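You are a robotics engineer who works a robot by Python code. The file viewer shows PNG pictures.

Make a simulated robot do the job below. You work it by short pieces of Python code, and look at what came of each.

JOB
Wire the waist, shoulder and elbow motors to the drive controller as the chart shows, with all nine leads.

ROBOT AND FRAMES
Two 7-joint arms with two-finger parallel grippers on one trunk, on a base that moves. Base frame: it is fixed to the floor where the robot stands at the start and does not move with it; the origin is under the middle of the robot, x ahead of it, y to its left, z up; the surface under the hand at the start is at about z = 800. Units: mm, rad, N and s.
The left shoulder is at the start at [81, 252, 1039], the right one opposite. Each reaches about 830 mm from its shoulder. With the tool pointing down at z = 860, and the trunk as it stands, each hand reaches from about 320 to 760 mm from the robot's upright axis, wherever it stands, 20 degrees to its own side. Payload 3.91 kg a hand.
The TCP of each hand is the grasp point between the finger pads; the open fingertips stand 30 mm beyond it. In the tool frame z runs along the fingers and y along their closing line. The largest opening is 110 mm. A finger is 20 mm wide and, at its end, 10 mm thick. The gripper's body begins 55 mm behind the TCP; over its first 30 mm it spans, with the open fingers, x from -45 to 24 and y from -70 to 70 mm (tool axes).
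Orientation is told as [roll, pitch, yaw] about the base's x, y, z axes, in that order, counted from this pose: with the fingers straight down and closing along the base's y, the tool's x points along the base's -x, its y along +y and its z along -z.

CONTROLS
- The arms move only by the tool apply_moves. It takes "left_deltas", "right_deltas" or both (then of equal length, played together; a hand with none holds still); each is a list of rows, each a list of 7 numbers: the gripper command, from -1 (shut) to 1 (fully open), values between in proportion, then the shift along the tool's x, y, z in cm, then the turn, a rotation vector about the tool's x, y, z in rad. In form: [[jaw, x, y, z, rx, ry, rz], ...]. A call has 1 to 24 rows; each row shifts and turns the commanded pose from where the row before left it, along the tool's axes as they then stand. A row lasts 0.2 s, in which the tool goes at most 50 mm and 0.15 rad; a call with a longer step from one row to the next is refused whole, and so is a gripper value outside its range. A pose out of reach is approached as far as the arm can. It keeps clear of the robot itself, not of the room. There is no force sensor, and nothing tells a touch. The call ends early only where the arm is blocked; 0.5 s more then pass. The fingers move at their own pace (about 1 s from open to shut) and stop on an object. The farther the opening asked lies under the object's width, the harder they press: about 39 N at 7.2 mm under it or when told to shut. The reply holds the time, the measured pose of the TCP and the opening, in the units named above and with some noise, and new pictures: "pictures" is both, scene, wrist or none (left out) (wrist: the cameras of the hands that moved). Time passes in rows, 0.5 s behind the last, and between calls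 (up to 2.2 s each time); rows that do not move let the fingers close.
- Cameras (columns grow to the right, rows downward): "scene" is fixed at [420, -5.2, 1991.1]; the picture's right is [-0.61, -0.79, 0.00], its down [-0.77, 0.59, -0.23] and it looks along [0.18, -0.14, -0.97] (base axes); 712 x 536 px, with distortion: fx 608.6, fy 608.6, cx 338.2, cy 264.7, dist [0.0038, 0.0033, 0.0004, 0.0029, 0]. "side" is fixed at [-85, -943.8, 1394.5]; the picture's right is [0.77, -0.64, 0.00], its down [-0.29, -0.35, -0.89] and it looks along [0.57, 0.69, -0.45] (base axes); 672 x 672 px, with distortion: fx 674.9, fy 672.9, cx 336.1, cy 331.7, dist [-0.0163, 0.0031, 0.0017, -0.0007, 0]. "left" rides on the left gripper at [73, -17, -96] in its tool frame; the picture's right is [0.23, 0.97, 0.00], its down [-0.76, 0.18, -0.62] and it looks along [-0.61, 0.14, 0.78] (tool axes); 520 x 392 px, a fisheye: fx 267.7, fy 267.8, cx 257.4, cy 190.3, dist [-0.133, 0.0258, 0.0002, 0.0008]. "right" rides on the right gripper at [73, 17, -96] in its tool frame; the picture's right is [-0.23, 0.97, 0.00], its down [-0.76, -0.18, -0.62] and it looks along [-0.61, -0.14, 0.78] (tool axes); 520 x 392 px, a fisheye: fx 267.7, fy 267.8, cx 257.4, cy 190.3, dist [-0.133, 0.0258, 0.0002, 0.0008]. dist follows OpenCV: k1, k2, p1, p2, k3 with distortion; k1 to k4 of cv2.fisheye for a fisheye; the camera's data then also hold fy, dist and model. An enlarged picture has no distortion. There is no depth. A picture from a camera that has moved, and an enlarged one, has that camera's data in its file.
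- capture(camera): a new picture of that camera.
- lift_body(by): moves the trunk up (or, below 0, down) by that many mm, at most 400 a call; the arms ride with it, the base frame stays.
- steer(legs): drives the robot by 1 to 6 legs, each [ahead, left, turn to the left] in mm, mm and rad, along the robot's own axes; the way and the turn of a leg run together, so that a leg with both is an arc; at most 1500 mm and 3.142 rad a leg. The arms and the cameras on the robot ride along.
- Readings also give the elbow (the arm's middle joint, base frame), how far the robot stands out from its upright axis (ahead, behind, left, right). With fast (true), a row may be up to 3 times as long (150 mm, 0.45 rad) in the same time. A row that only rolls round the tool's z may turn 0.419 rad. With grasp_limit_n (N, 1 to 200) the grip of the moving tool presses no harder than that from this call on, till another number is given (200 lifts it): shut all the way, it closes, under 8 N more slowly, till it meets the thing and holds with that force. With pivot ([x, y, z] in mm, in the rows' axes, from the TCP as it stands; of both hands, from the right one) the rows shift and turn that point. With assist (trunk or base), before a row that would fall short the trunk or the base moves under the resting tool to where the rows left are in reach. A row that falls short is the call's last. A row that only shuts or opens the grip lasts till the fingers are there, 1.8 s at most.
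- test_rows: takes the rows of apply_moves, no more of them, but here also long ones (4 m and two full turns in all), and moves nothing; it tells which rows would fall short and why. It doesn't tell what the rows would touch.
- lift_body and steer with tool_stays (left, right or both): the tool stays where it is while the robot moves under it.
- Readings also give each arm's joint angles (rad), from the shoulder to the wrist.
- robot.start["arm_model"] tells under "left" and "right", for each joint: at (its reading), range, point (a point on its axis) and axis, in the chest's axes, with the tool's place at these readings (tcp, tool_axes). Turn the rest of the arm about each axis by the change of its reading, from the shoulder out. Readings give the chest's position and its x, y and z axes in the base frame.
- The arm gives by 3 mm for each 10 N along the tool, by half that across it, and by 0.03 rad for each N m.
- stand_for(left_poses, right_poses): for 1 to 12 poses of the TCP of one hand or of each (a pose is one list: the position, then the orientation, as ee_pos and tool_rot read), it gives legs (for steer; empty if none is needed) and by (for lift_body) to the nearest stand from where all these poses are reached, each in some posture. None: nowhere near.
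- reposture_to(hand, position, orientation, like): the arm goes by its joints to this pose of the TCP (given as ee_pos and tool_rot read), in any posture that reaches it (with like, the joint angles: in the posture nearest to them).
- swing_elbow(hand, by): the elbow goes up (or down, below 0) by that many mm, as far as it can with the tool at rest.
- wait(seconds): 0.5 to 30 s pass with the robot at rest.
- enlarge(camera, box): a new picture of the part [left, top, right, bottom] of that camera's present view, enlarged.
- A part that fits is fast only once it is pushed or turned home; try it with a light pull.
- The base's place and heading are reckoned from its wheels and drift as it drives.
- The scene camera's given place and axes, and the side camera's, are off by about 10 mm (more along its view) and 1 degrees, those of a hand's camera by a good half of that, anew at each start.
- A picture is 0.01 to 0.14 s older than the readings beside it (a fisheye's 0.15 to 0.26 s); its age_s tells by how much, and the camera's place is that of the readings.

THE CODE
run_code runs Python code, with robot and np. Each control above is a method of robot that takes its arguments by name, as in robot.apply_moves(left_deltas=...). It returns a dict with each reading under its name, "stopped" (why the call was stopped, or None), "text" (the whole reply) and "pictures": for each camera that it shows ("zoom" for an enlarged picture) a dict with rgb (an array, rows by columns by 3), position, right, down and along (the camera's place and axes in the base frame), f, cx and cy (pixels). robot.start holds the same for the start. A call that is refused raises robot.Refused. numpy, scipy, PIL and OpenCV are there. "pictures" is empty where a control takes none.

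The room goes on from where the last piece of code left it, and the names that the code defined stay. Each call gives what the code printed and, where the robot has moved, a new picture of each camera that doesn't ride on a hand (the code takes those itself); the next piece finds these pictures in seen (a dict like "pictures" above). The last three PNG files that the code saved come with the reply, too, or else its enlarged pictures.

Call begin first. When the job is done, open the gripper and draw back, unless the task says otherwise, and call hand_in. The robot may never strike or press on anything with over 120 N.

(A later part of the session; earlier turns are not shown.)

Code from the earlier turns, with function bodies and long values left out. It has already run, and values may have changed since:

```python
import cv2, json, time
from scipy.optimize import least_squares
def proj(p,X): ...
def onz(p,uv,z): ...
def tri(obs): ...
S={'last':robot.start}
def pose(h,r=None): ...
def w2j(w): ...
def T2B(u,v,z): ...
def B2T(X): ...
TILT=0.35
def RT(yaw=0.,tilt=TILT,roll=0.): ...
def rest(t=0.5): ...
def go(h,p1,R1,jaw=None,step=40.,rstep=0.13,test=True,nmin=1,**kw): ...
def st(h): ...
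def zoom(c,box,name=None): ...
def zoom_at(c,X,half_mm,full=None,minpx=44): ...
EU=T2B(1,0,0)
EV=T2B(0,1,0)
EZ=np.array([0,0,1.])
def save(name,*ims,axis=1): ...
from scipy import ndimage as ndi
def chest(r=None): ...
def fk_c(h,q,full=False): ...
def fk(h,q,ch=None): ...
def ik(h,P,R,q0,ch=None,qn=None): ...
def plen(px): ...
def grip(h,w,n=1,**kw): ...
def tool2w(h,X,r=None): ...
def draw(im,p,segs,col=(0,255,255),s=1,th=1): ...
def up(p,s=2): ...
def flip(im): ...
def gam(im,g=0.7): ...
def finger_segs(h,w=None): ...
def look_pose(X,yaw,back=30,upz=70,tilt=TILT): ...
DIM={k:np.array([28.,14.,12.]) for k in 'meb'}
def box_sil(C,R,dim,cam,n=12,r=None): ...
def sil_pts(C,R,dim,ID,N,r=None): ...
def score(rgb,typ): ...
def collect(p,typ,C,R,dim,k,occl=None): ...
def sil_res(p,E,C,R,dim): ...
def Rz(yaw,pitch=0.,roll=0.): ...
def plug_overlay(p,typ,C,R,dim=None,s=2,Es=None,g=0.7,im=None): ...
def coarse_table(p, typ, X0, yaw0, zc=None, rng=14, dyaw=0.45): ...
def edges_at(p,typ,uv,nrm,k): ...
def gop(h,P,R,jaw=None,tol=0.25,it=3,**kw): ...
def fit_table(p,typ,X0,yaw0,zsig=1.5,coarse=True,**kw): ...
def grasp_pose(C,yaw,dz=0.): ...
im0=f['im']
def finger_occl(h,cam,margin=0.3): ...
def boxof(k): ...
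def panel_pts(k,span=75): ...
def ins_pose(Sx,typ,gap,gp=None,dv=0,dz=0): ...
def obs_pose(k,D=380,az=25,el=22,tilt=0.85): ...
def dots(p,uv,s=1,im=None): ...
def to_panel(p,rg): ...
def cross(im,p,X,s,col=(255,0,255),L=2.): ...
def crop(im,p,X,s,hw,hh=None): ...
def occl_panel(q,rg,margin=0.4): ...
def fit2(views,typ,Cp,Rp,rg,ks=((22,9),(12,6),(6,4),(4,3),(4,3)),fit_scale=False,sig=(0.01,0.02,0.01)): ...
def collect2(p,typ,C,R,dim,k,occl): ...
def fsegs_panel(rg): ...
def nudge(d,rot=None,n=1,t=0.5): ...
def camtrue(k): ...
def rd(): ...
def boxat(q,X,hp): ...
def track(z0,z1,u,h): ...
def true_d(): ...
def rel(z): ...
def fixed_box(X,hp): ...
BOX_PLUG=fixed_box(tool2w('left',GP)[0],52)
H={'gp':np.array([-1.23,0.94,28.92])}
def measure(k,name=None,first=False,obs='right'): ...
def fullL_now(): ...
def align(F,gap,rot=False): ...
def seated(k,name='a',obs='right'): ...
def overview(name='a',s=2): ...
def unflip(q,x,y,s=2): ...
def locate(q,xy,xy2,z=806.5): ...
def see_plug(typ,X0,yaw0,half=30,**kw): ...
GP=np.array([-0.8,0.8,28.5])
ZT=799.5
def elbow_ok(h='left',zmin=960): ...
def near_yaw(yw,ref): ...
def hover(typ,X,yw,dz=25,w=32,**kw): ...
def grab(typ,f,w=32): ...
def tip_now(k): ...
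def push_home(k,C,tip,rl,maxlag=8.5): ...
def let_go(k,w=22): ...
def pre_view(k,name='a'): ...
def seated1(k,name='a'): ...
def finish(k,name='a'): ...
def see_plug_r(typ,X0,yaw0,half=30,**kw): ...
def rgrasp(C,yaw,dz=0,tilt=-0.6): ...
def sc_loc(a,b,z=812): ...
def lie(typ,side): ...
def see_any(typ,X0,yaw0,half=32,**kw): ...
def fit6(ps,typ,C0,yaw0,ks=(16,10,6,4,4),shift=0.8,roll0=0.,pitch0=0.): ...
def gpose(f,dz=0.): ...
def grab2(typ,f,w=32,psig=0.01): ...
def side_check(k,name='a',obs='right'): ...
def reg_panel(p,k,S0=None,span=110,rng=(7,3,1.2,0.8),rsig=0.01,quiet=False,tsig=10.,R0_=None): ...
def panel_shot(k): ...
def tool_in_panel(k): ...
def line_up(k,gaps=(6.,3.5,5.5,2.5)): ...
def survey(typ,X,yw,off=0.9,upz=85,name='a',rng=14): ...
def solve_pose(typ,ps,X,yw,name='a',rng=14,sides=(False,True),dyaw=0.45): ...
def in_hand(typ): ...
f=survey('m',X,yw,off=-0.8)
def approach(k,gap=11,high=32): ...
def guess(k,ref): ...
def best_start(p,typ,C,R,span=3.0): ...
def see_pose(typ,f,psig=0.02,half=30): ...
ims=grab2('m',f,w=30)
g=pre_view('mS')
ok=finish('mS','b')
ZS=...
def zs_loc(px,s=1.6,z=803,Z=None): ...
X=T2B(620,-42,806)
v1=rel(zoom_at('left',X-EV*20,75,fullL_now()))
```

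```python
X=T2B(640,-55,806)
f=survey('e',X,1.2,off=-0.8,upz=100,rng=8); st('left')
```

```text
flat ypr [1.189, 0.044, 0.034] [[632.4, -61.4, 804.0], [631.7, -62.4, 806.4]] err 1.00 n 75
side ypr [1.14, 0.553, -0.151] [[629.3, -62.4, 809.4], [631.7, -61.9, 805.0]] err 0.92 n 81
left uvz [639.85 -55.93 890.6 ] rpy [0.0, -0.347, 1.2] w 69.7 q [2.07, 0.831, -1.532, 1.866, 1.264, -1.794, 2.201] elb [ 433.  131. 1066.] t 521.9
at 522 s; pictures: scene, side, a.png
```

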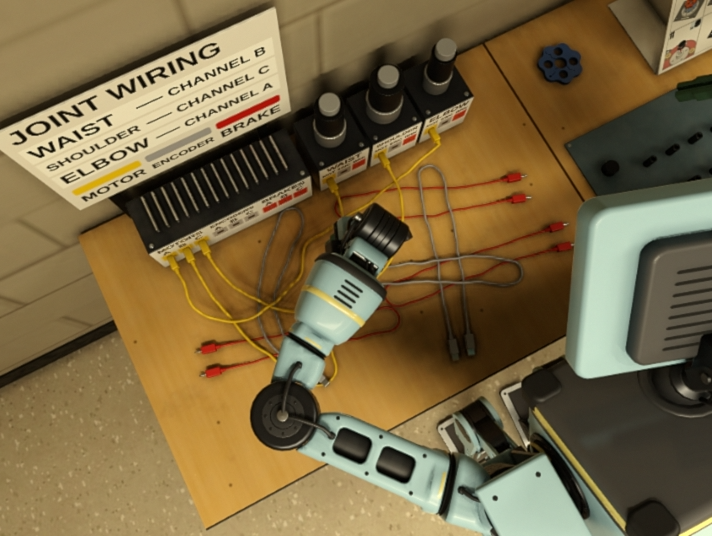

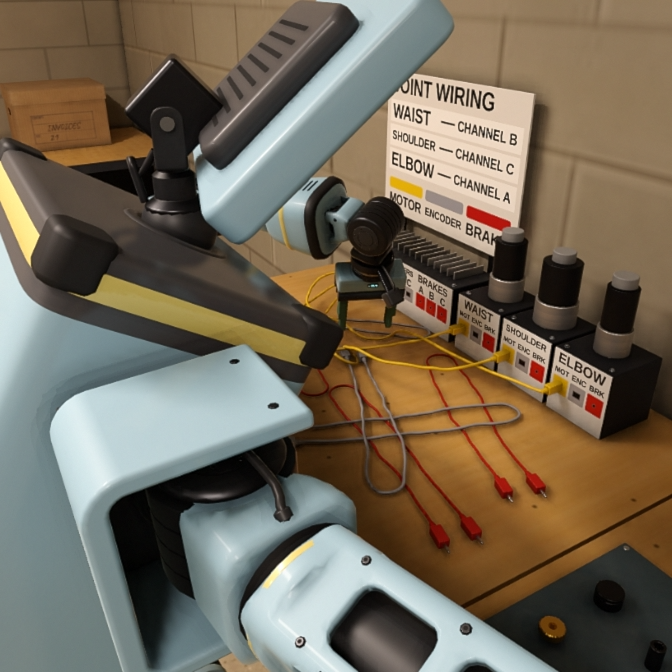

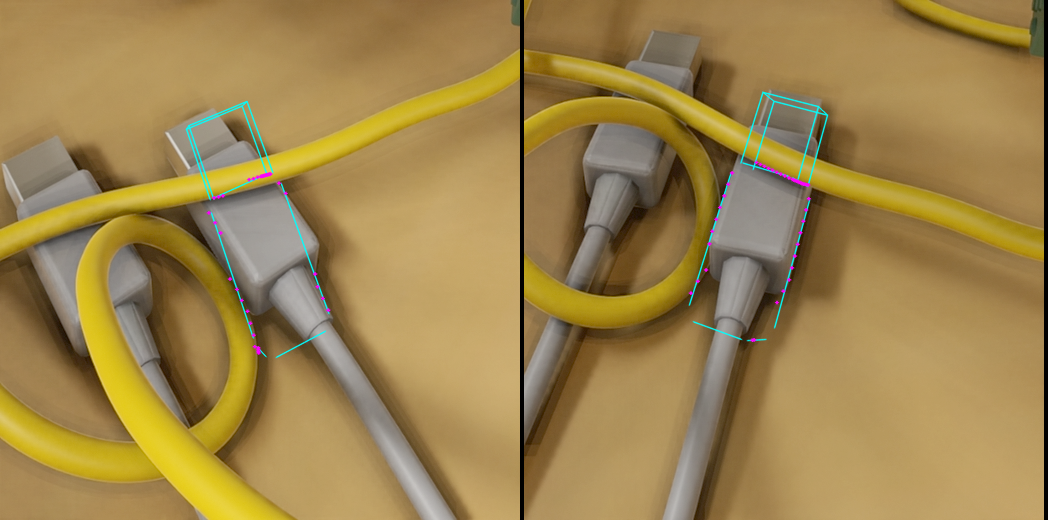

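```python
def from_corners(p,typ,pts,s=1):
    # pts: rear-left, rear-right, front-left, front-right of the top face in the flipped picture
    Xs=onz(p,[unflip(p,x,y,s) for x,y in pts],ZT+DIM[typ][2]-0.4); d=B2T(Xs[2:].mean(0)-Xs[:2].mean(0))
    print('length %.1f width %.1f'%(np.linalg.norm(d),np.linalg.norm(Xs[[0,2]].mean(0)-Xs[[1,3]].mean(0))))
    C=Xs.mean(0); C[2]=ZT+DIM[typ][2]/2
    return dict(C=C,yaw=np.arctan2(d[1],d[0]),pitch=0.,roll=0.)
lie('e',False); f0=from_corners(f['ps'][1],'e',[(185,243),(261,258),(213,125),(292,136)]); print(B2T(f0['C']),f0['yaw'])
f1=see_pose('e',f0,0.005); save('a',f1['im'])
```

```text
length 26.9 width 15.3
[634.16 -53.48 805.9 ] 1.2733164592281225
plug [634.88 -53.8  806.6 ] ypr [1.228, 0.0, -0.001] med 0.12 n 56
at 522 s; pictures: a.png
```

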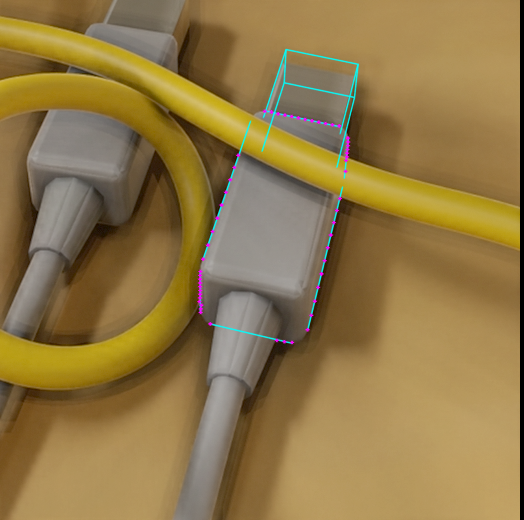

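```python
def cable3d(A,pts,B,typ,s=2,zr=(799,880)):
    sB=cv2.GaussianBlur(score(B['rgb'],typ),(0,0),1.0); out=[]
    for x,y in pts:
        zs=np.arange(*zr,0.5); uv=unflip(A,x,y,s); Xs=np.array([onz(A,uv,z)[0] for z in zs]); u=proj(B,Xs).astype(np.float32)
        v=cv2.remap(sB,u[:,:1],u[:,1:],cv2.INTER_LINEAR)[:,0]; th={'m':0.5,'b':0.4,'e':0.8}[typ]; lab,n=ndi.label(v>th)
        c=[B2T(Xs[lab==i+1].mean(0)).round(1).tolist() for i in range(n)]; print((x,y),c); out.append(c)
    return out
go('left',*look_pose(T2B(600,-90,806),0.2,back=0,upz=120),jaw=w2j(100)); rest(0.6)
v2=rel(zoom_at('left',T2B(600,-85,820),75,fullL_now())); save('a',flip(gam(up(v2,1),0.8)))
o=cable3d(v1,[(335,470),(318,600),(335,740),(385,900),(430,1020),(440,378),(450,568),(325,380)],v2,'m')
```

```text
(335, 470) [[584.1, -58.3, 819.5], [586.0, -78.9, 851.5]]
(318, 600) [[584.9, -100.6, 858.8]]
(335, 740) [[587.6, -116.9, 862.5]]
(385, 900) [[592.6, -129.9, 860.8]]
(430, 1020) [[596.5, -138.2, 859.0]]
(440, 378) [[604.0, -45.9, 827.2], [603.4, -52.0, 835.2], [601.2, -75.9, 866.5]]
(450, 568) [[604.0, -75.8, 815.0]]
(325, 380) [[581.6, -38.6, 819.8], [581.9, -42.1, 824.2], [584.2, -65.3, 854.2], [584.9, -72.8, 864.0]]
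at 525 s; pictures: scene, side, a.png
```

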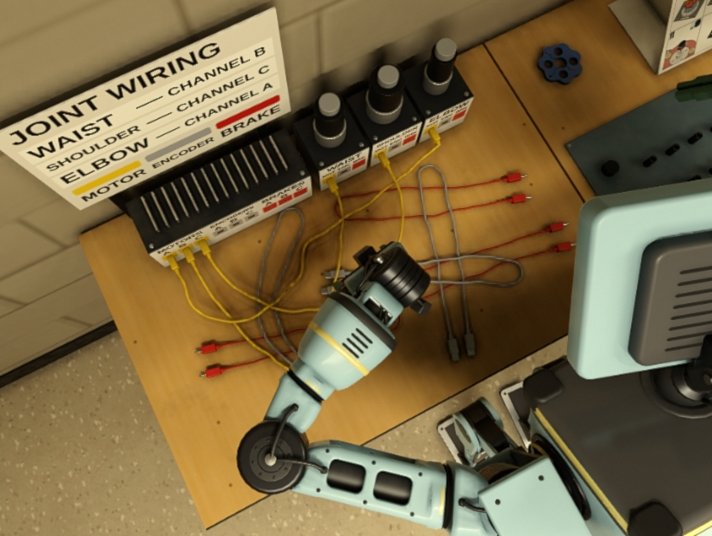

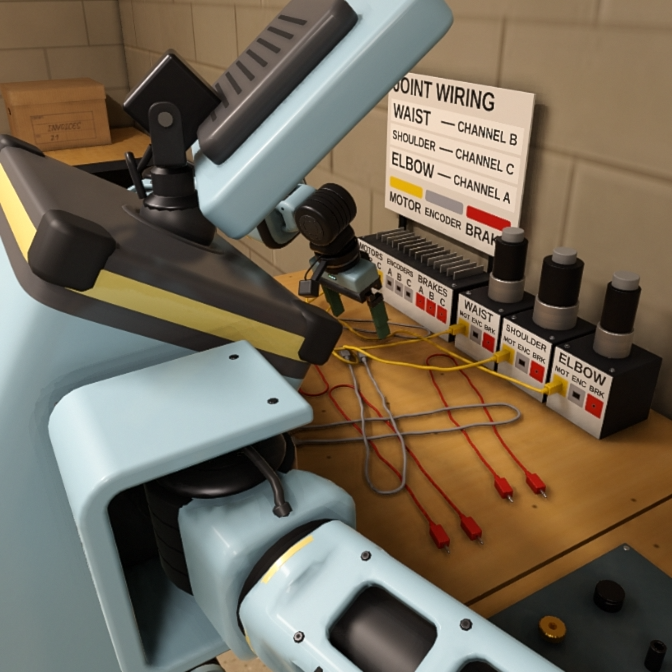

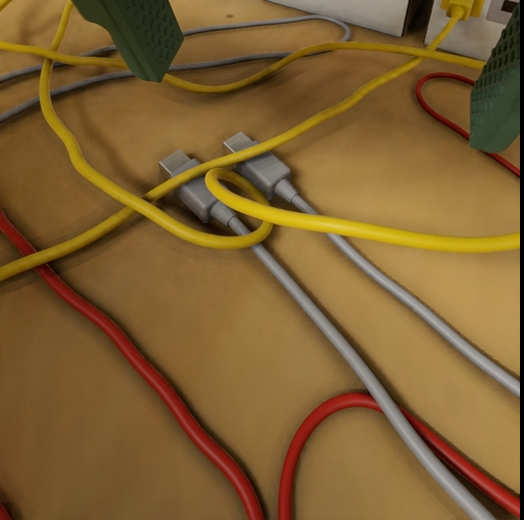

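```python
def cable_pose(X,yaw,tilt=TILT,zt=21.):
    R=RT(yaw,tilt); return np.array(X)-R@np.array([0,0.9,zt]),R
Xc=T2B(585,-98,858)
P,R=cable_pose(Xc,-1.55)
go('left',P+EZ*60,RT(-0.6),jaw=w2j(34)); go('left',P+EZ*35,R); rest(0.5); a=flip(gam(zoom('left',BOX_PLUG)['rgb']))
go('left',P,R,step=15); rest(0.6); b=flip(gam(zoom('left',BOX_PLUG)['rgb']))
grip('left',0); rest(); print(S['last']['left_width']); st('left'); save('a',a,b)
if 2<S['last']['left_width']<6:
    go('left',P+EZ*25,R,step=12); go('left',P+EZ*20+T2B(-85,-5,0),RT(-1.6),step=12); go('left',P+T2B(-85,-5,-25),RT(-1.6),step=12); rest()
    grip('left',30); p,R=pose('left'); go('left',p+EZ*90,R,step=25); go('left',T2B(560,200,980),RT(-0.3))
    ZS=zoom('scene',[160,130,560,430]); save('b',gam(ZS['rgb'],0.8))
```

```text
3.5
left uvz [582.88 -90.94 878.8 ] rpy [0.002, -0.35, -1.551] w 3.5 q [1.984, 1.101, -1.48, 1.983, 1.728, -1.299, -0.703] elb [ 363.  191. 1062.] t 531.8
at 541 s; pictures: scene, side, a.png, b.png
```

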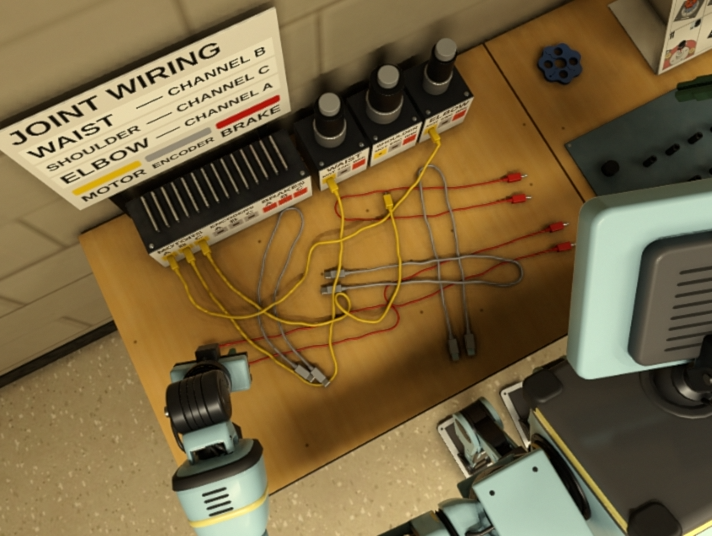

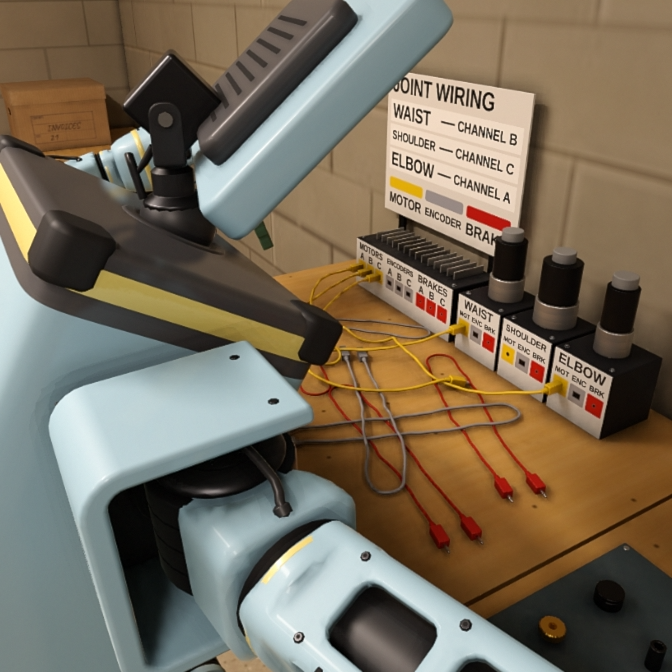

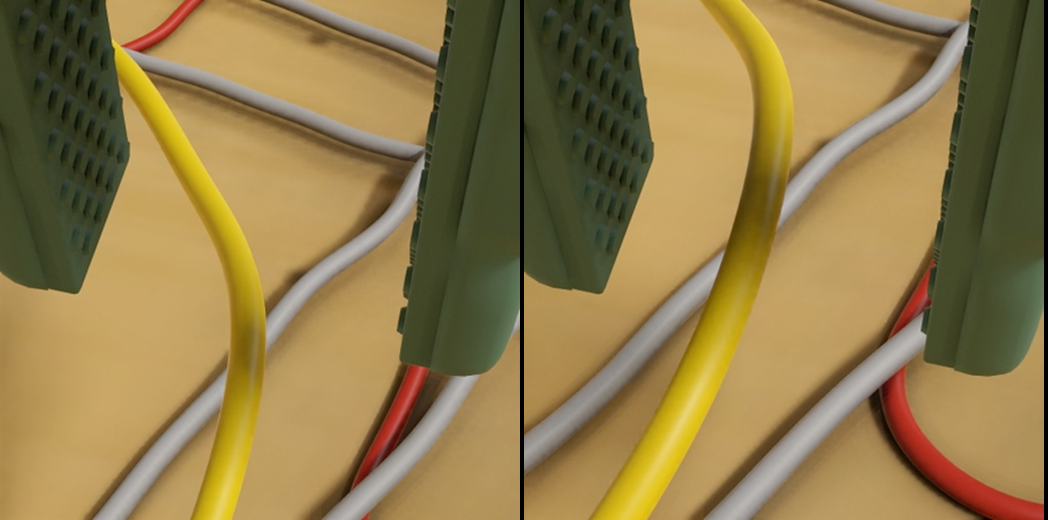

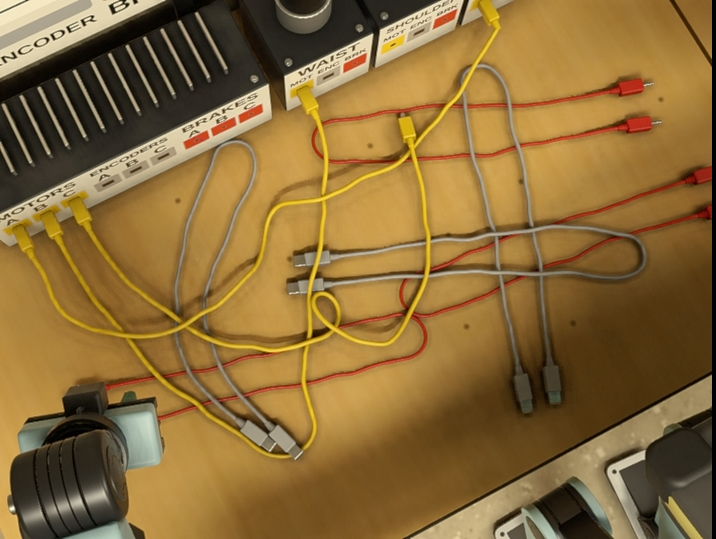

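```python
X,yw=sc_loc((388,202),(386,191)); print(B2T(X),yw)
go('left',T2B(620,-120,960),RT(0))
f=survey('m',X,yw,off=-0.8,upz=100); st('left')
```

```text
[ 720.56 -214.38  806.  ] -0.32990874737022297
flat ypr [-0.26, -0.287, 0.022] [[722.8, -211.5, 807.4], [724.0, -209.6, 807.9]] err 0.54 n 130
side ypr [-0.254, -0.375, 0.009] [[718.9, -207.4, 814.9], [712.2, -208.0, 822.0]] err 0.95 n 117
left uvz [ 721.57 -213.02  889.8 ] rpy [-0.002, -0.353, -0.326] w 69.6 q [1.948, 0.555, -1.372, 1.627, 1.203, -1.422, 0.728] elb [ 481.   59. 1037.] t 548.5
at 548 s; pictures: scene, side, a.png
```

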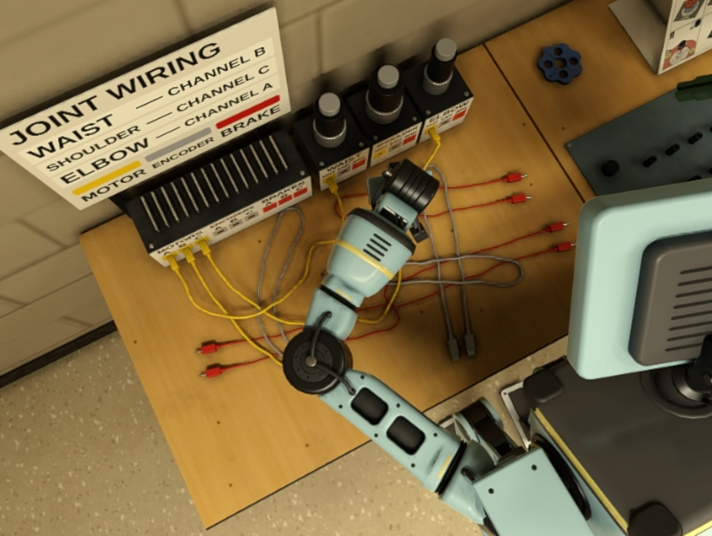

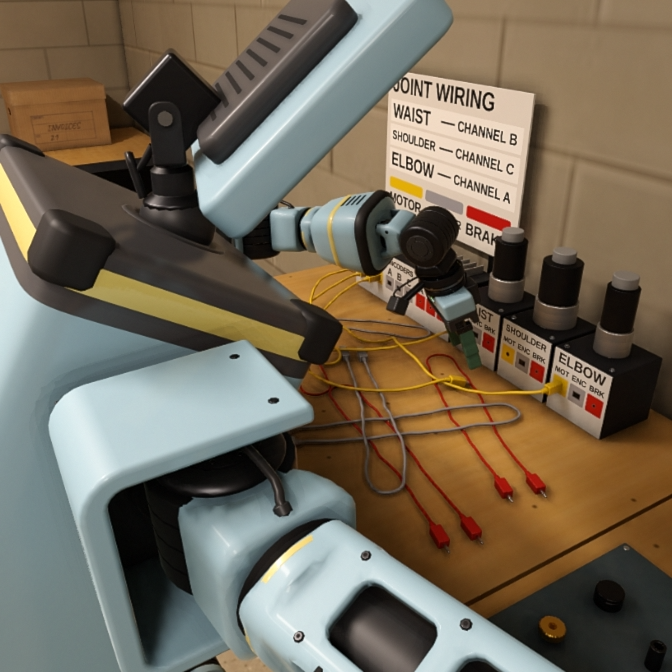

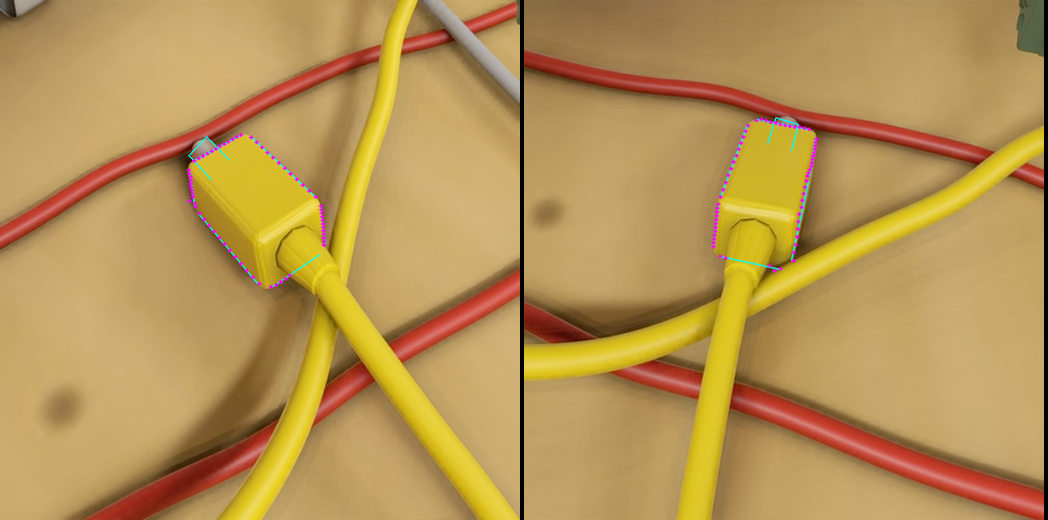

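```python
ims=grab2('m',f,w=23); save('a',*ims); st('left')
go('left',T2B(680,-215,930),RT(-0.4),step=20); go('left',T2B(520,-230,940),RT(-1.4),step=25); go('left',T2B(400,-330,900),RT(-2.0),step=20); rest()
ov=overview('b',1)
```

```text
plug [ 721.99 -210.41  809.23] ypr [-0.272, -0.292, 0.001] med 0.43 n 64
plug [ 722.92 -209.62  808.7 ] ypr [-0.272, -0.295, -0.008] med 0.36 n 62
plug [ 725.36 -212.51  806.25] ypr [-0.194, -0.295, 0.003] med 0.57 n 52
plug [ 726.61 -212.32  807.49] ypr [-0.152, -0.294, 0.009] med 0.48 n 56
before closing, in tool [-1.26  0.59 27.31]
width 14.0
in hand [-1.9   0.95 27.33] shift [0.61 0.   0.2 ] pitch 0.000 n 23 med 0.45
left uvz [ 724.66 -212.69  859.4 ] rpy [-0.001, -0.052, -0.274] w 14.0 q [1.953, 0.405, -1.4, 1.321, 1.372, -1.593, 0.621] elb [ 500.   13. 1034.] t 556.3
at 563 s; pictures: scene, side, a.png, b.png
```

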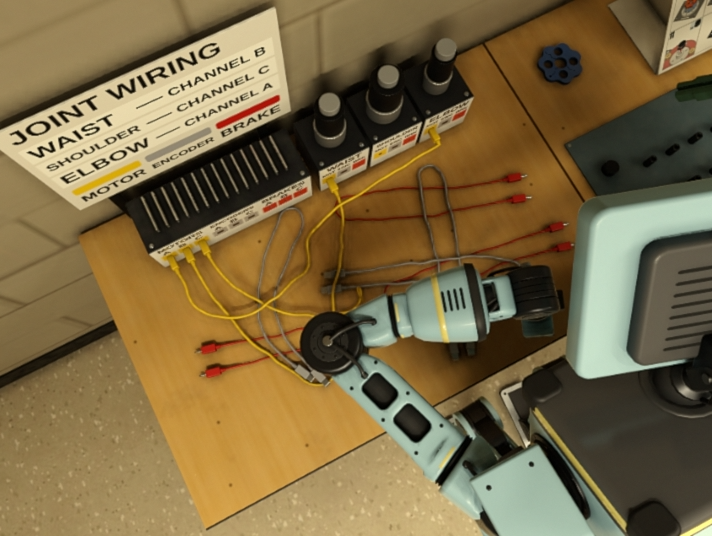

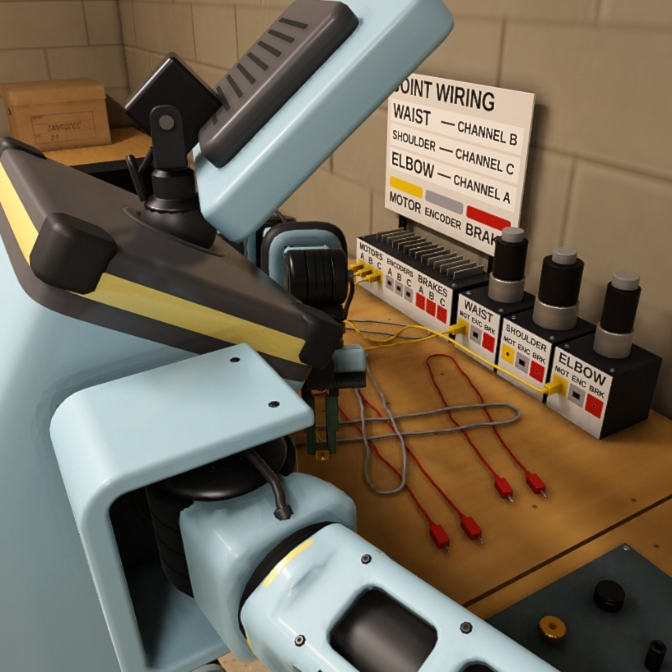

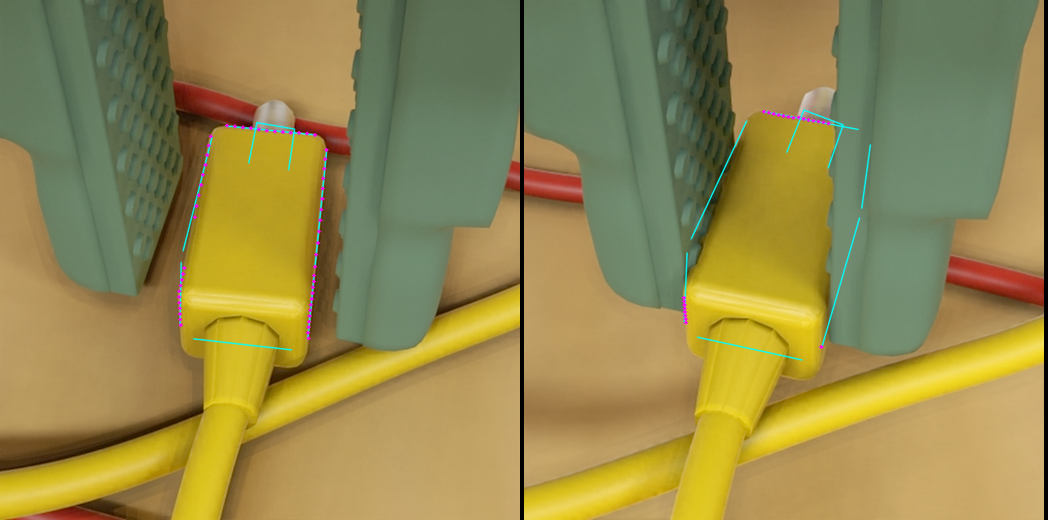

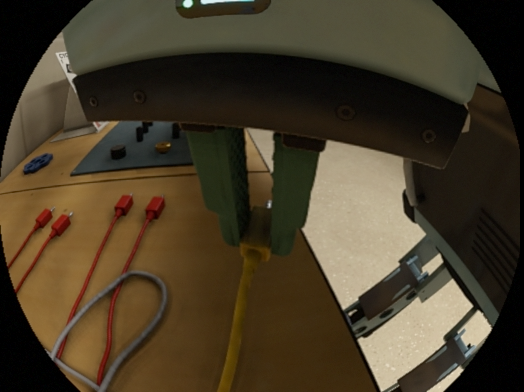

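```python
def put_down(u,v,yaw,tilt=TILT,dz=0.8):
    R=RT(yaw,tilt); P=T2B(u,v,ZT+6.6+dz)-R@H['gp']
    go('left',P+EZ*20,R,step=20); elbow_ok(); go('left',P,R,step=8); rest(0.5); grip('left',30); rest(0.5); go('left',P+EZ*70,R,step=25)
put_down(400,-335,-2.05,0.1,1.5)
go('left',T2B(560,200,980),RT(-0.3))
ZS=zoom('scene',[160,130,580,440]); save('b',cv2.resize(gam(ZS['rgb'],0.8),None,fx=1.4,fy=1.4,interpolation=cv2.INTER_CUBIC))
```

```text
at 570 s; pictures: scene, side, b.png
```

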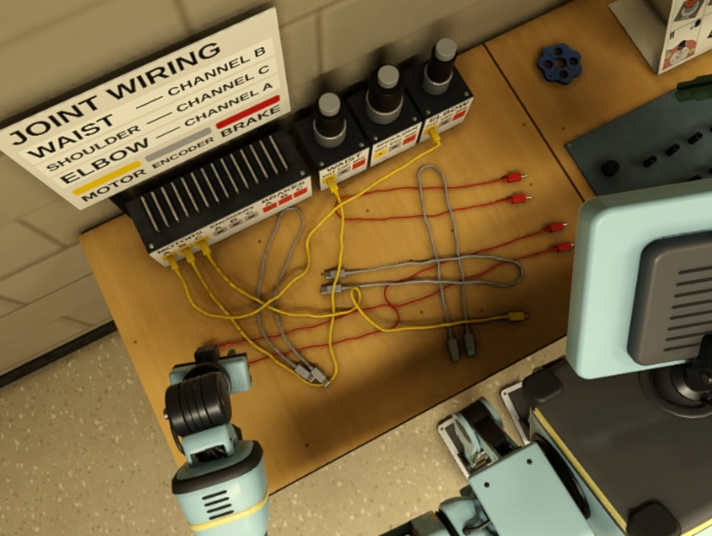

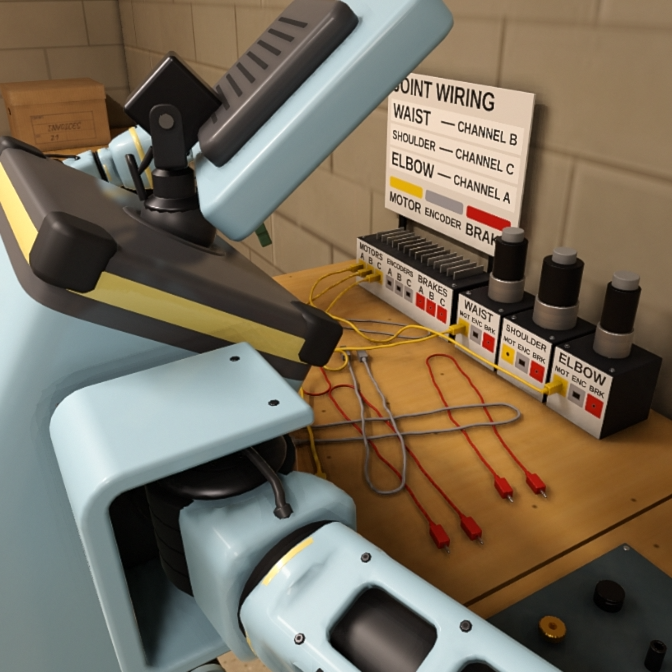

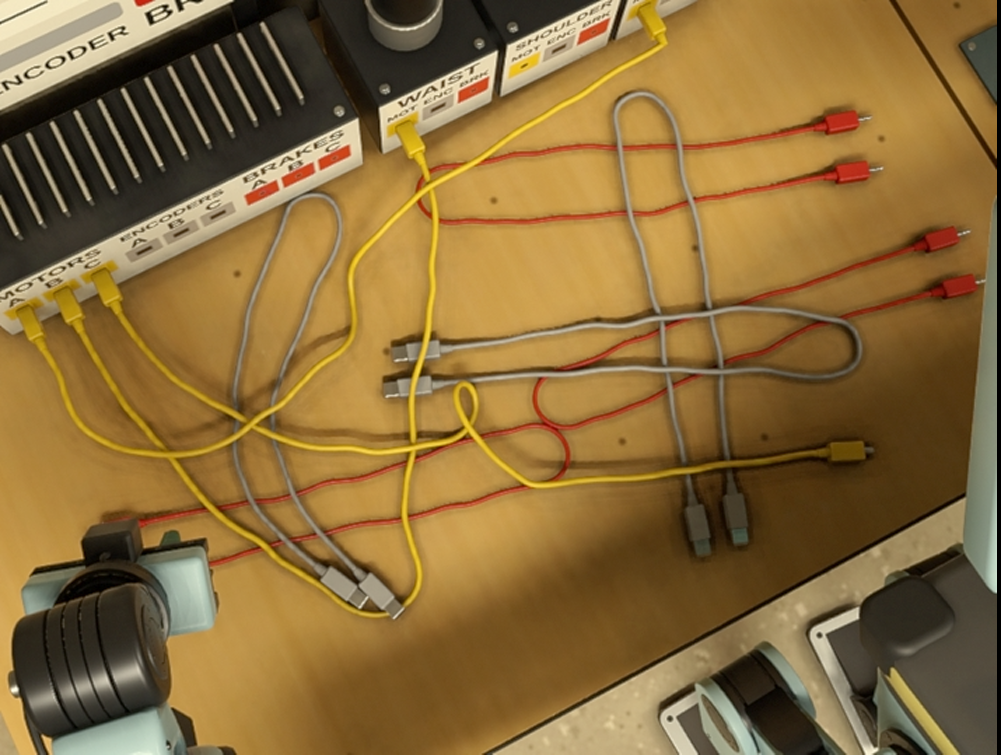

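```python
go('left',*look_pose(T2B(750,-170,806),0.5,back=40,upz=140),jaw=w2j(100)); rest(0.6)
v2=rel(zoom_at('left',T2B(745,-170,840),85,fullL_now()))
go('left',*look_pose(T2B(750,-170,806),0.0,back=10,upz=110),jaw=w2j(100)); rest(0.6)
v1=rel(zoom_at('left',T2B(745,-170,840),85,fullL_now()))
save('a',flip(gam(v1['rgb'],0.8)),flip(gam(v2['rgb'],0.8)))
```

```text
at 576 s; pictures: scene, side, a.png
```

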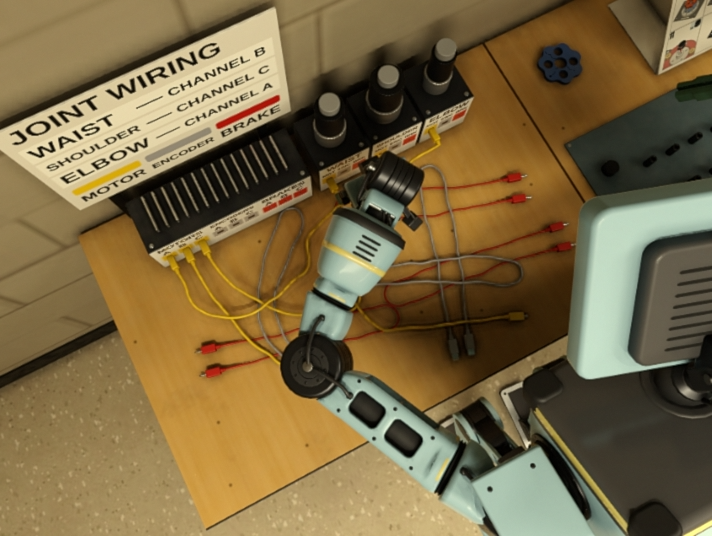

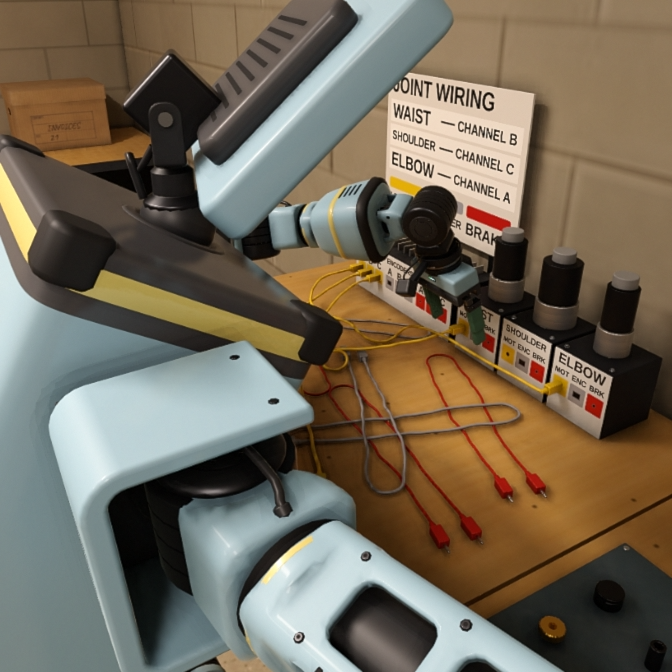

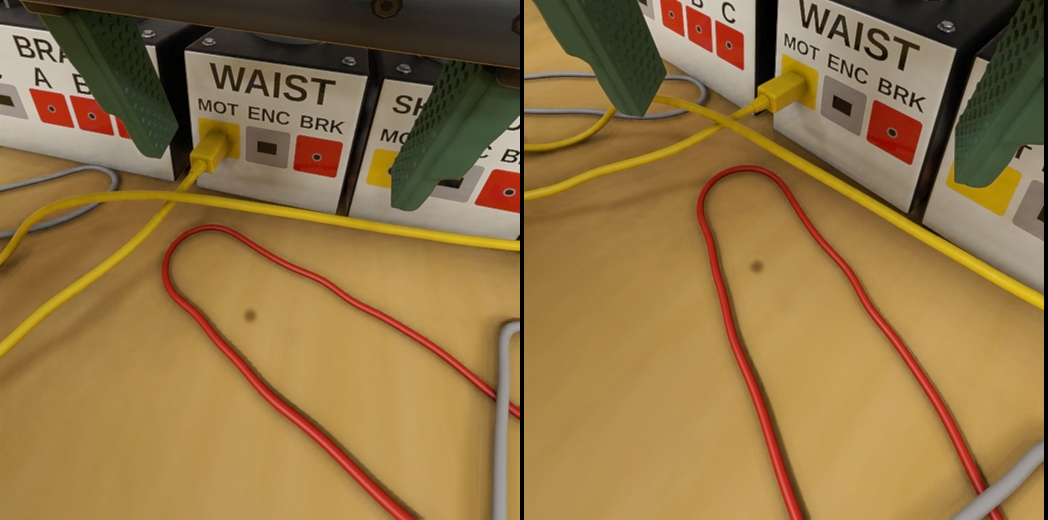

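```python
Xx,res=tri([(v1,unflip(v1,175,197,1)),(v2,unflip(v2,201,120,1))]); print(B2T(Xx),res)
ux=B2T(Xx)[0]; assert 735<ux<760
R=RT(0); tipP=lambda u,v,z: T2B(u,v,z)-R@np.array([10,0.9,30.])
go('left',tipP(776,-178,885),R,jaw=-0.96); rest(); go('left',tipP(776,-178,828),R,step=12); rest(0.5)
a=flip(gam(rel(zoom_at('left',T2B(760,-178,840),70,fullL_now()))['rgb'],0.8))
go('left',tipP(690,-178,818),R,step=10); rest(0.5); go('left',tipP(705,-178,900),R,step=20)
go('left',T2B(620,-100,940),RT(0.6),jaw=w2j(60)); rest()
ZS=zoom('scene',[160,130,580,440]); save('a',a,gam(ZS['rgb'],0.8))
```

```text
[ 750.01 -116.43  847.32] [0.96 0.96]
at 585 s; pictures: scene, side, a.png
```

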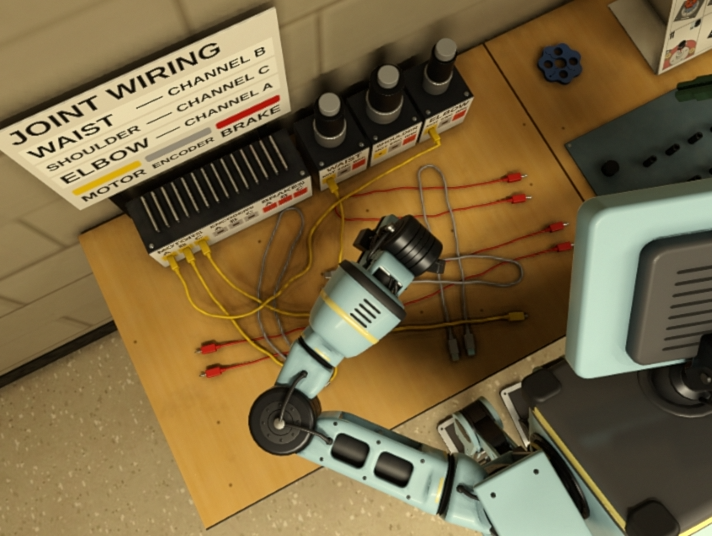

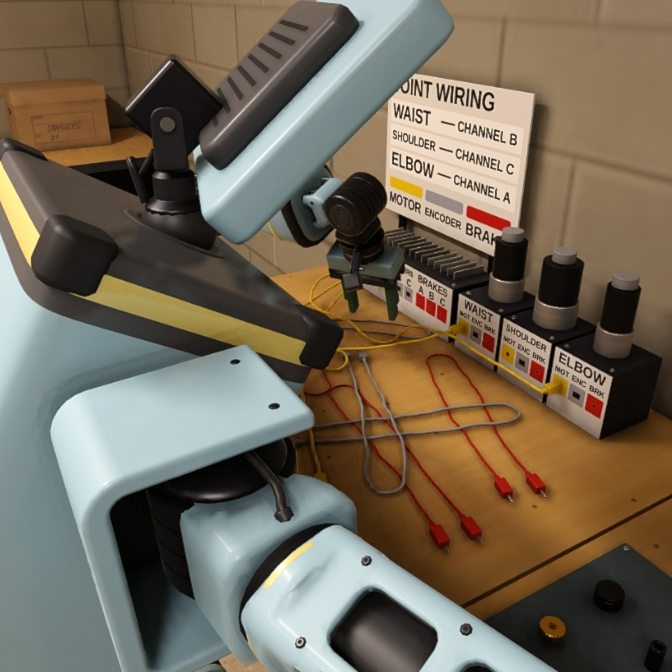

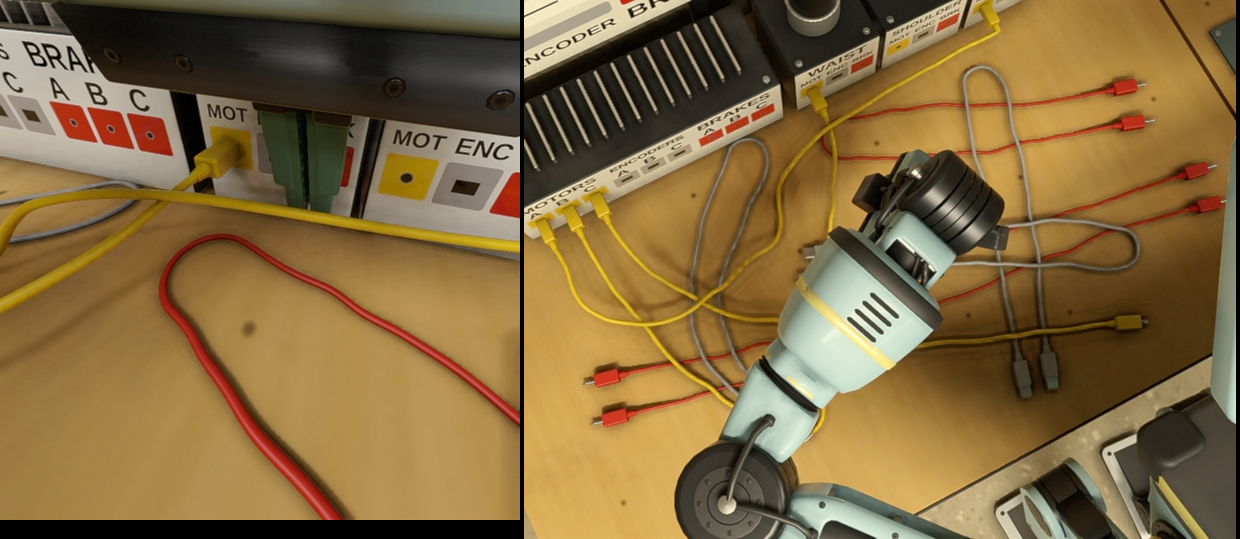

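```python
def grab3(typ,f,w=26,back=12,pull=32,psig=0.005):
    fw=np.cos(f['yaw'])*EU+np.sin(f['yaw'])*EV
    P,R=gpose(f,25); go('left',P-fw*back,R,jaw=w2j(w),step=25); elbow_ok(); rest(0.6); f=see_pose(typ,f,psig); assert f['med']<0.7 and f['n']>30
    P,R=gpose(f,1); go('left',P-fw*back,R,step=10); rest(0.6); f=see_pose(typ,f,psig); assert f['med']<0.7 and f['n']>30
    go('left',*gpose(f,0),step=5); rest(0.6); f=see_pose(typ,f,psig)
    p,R=pose('left'); g=R.T@(f['C']-p); e=R@(g-GP)
    if 1.1<np.linalg.norm(e)<5 and f['med']<0.7:
        nudge(e,t=0.6); f=see_pose(typ,f,psig); p,R=pose('left'); g=R.T@(f['C']-p)
    print('before closing, in tool',g); assert np.linalg.norm(g-GP)<2.5
    grip('left',0); rest(0.5); wd=S['last']['left_width']; print('width',wd); assert -2.2<wd-DIM[typ][1]<0.3
    H['gp']=np.array([g[0],0.9,g[2]]); nudge(-fw*pull+EZ*2,n=4,t=0); nudge(EZ*25,n=2,t=0.6); H['gp'],im=in_hand(typ)
    return [f['im'],im]
lie('e',False); ims=grab3('e',f1); save('a',*ims); st('left')
```

```text
plug [634.79 -52.2  805.83] ypr [1.23, -0.0, -0.003] med 0.34 n 50
plug [633.77 -51.29 805.51] ypr [1.227, -0.001, -0.002] med 0.16 n 56
plug [631.13 -50.06 806.03] ypr [1.254, -0.003, -0.002] med 0.36 n 54
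before closing, in tool [-6.83  6.18 37.  ]
Traceback (most recent call last):
  File "code82", line 14, in <module>
    lie('e',False); ims=grab3('e',f1); save('a',*ims); st('left')
                        ~~~~~^^^^^^^^
  File "code82", line 10, in grab3
    print('before closing, in tool',g); assert np.linalg.norm(g-GP)<2.5
                                               ^^^^^^^^^^^^^^^^^^^^^^^^
AssertionError
at 590 s; pictures: scene, side, 1380_zoom.png, 1384_zoom.png, 1388_zoom.png
```

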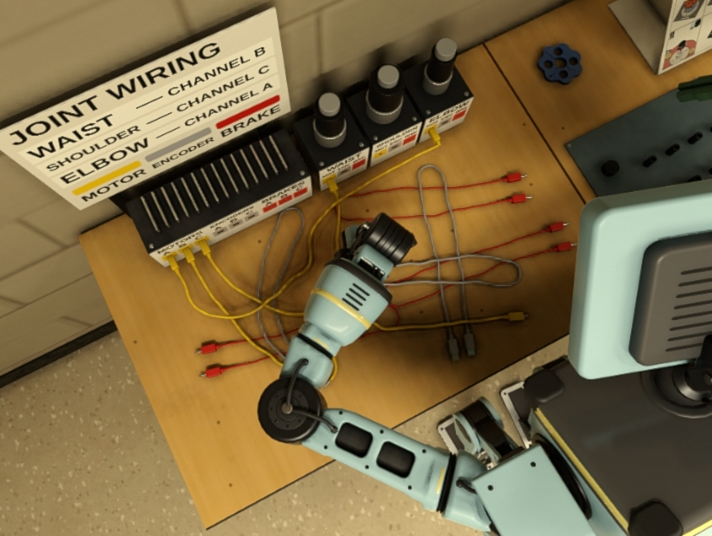

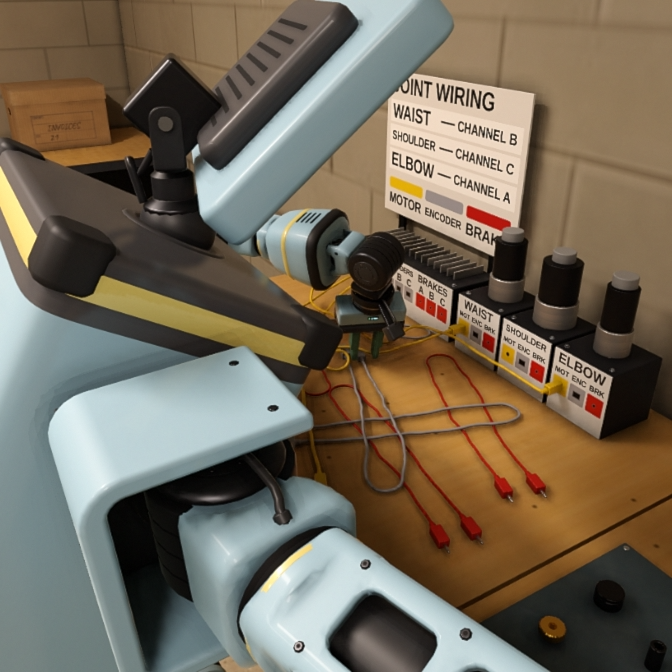

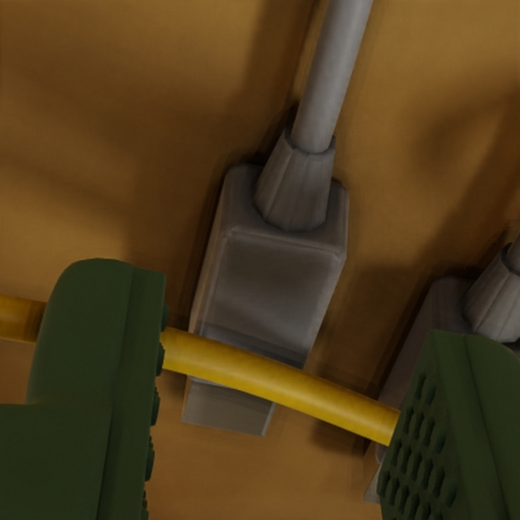

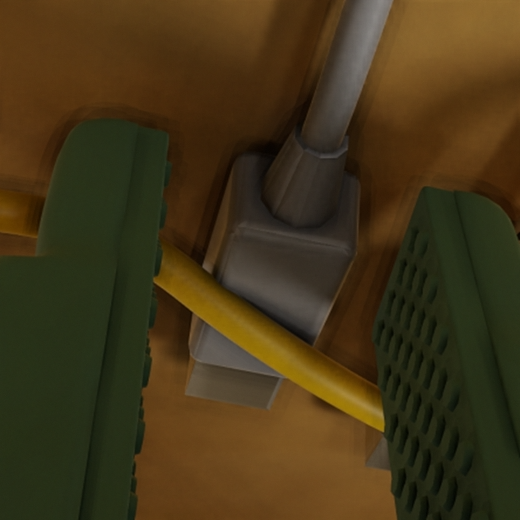

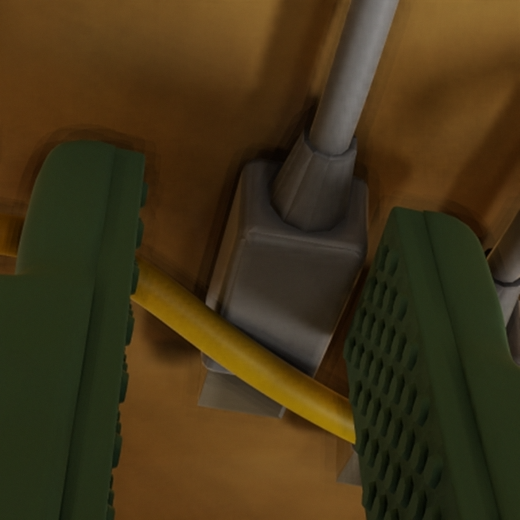

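```python
fw=np.cos(f1['yaw'])*EU+np.sin(f1['yaw'])*EV
nudge(EZ*14-fw*8,n=2,t=0.3); nudge(EZ*14,n=2,t=0.6); st('left')
f1=see_pose('e',dict(C=T2B(632,-51,806),yaw=1.25),0.005); im0=f1['im']
ims=grab3('e',f1,back=28); save('a',im0,*ims); st('left')
```

```text
Traceback (most recent call last):
  File "code83", line 3, in <module>
    nudge(EZ*14-fw*8,n=2,t=0.3); nudge(EZ*14,n=2,t=0.6); st('left')
    ~~~~~^^^^^^^^^^^^^^^^^^^^^^
  File "code30", line 24, in nudge
    if t: rest(t)
          ~~~~^^^
  File "code10", line 8, in rest
    def rest(t=0.5): return upd(robot.wait(seconds=t))
                                ~~~~~~~~~~^^^^^^^^^^^
Refused: 0.3 is not a number from 0.5 to 30
at 591 s; pictures: scene, side
```

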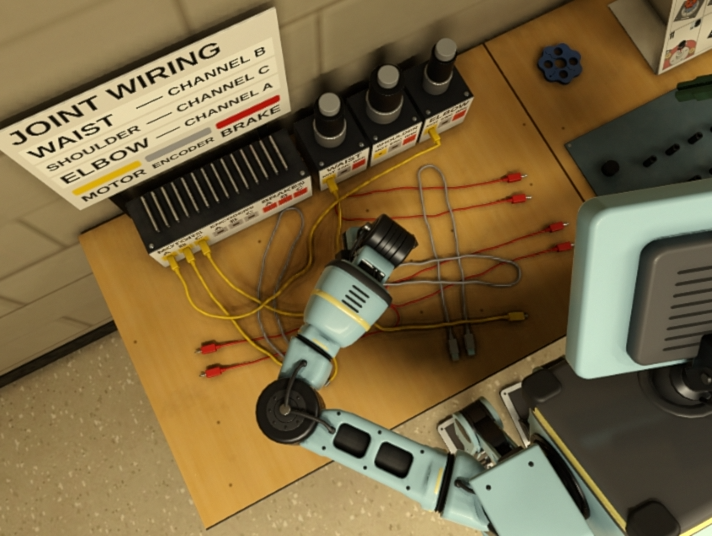

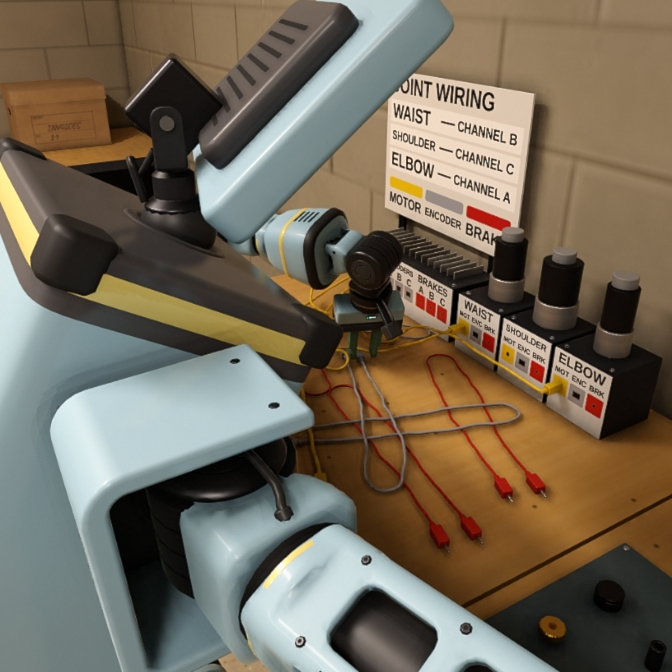

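```python
nudge(EZ*20,n=2,t=0.6); st('left')
v1=rel(zoom_at('left',T2B(625,-50,806),50,fullL_now()))
f1=see_pose('e',dict(C=T2B(631,-50,806),yaw=1.25),0.005); save('a',f1['im'],flip(gam(v1['rgb'],0.6)))
```

```text
left uvz [628.33 -68.58 861.8 ] rpy [0.004, -0.34, 1.223] w 25.9 q [1.932, 0.808, -1.443, 1.894, 1.19, -1.829, 2.26] elb [ 435.  129. 1034.] t 592.2
plug [627.4  -52.96 805.97] ypr [1.228, 0.0, -0.0] med 0.39 n 16
at 592 s; pictures: scene, side, a.png
```

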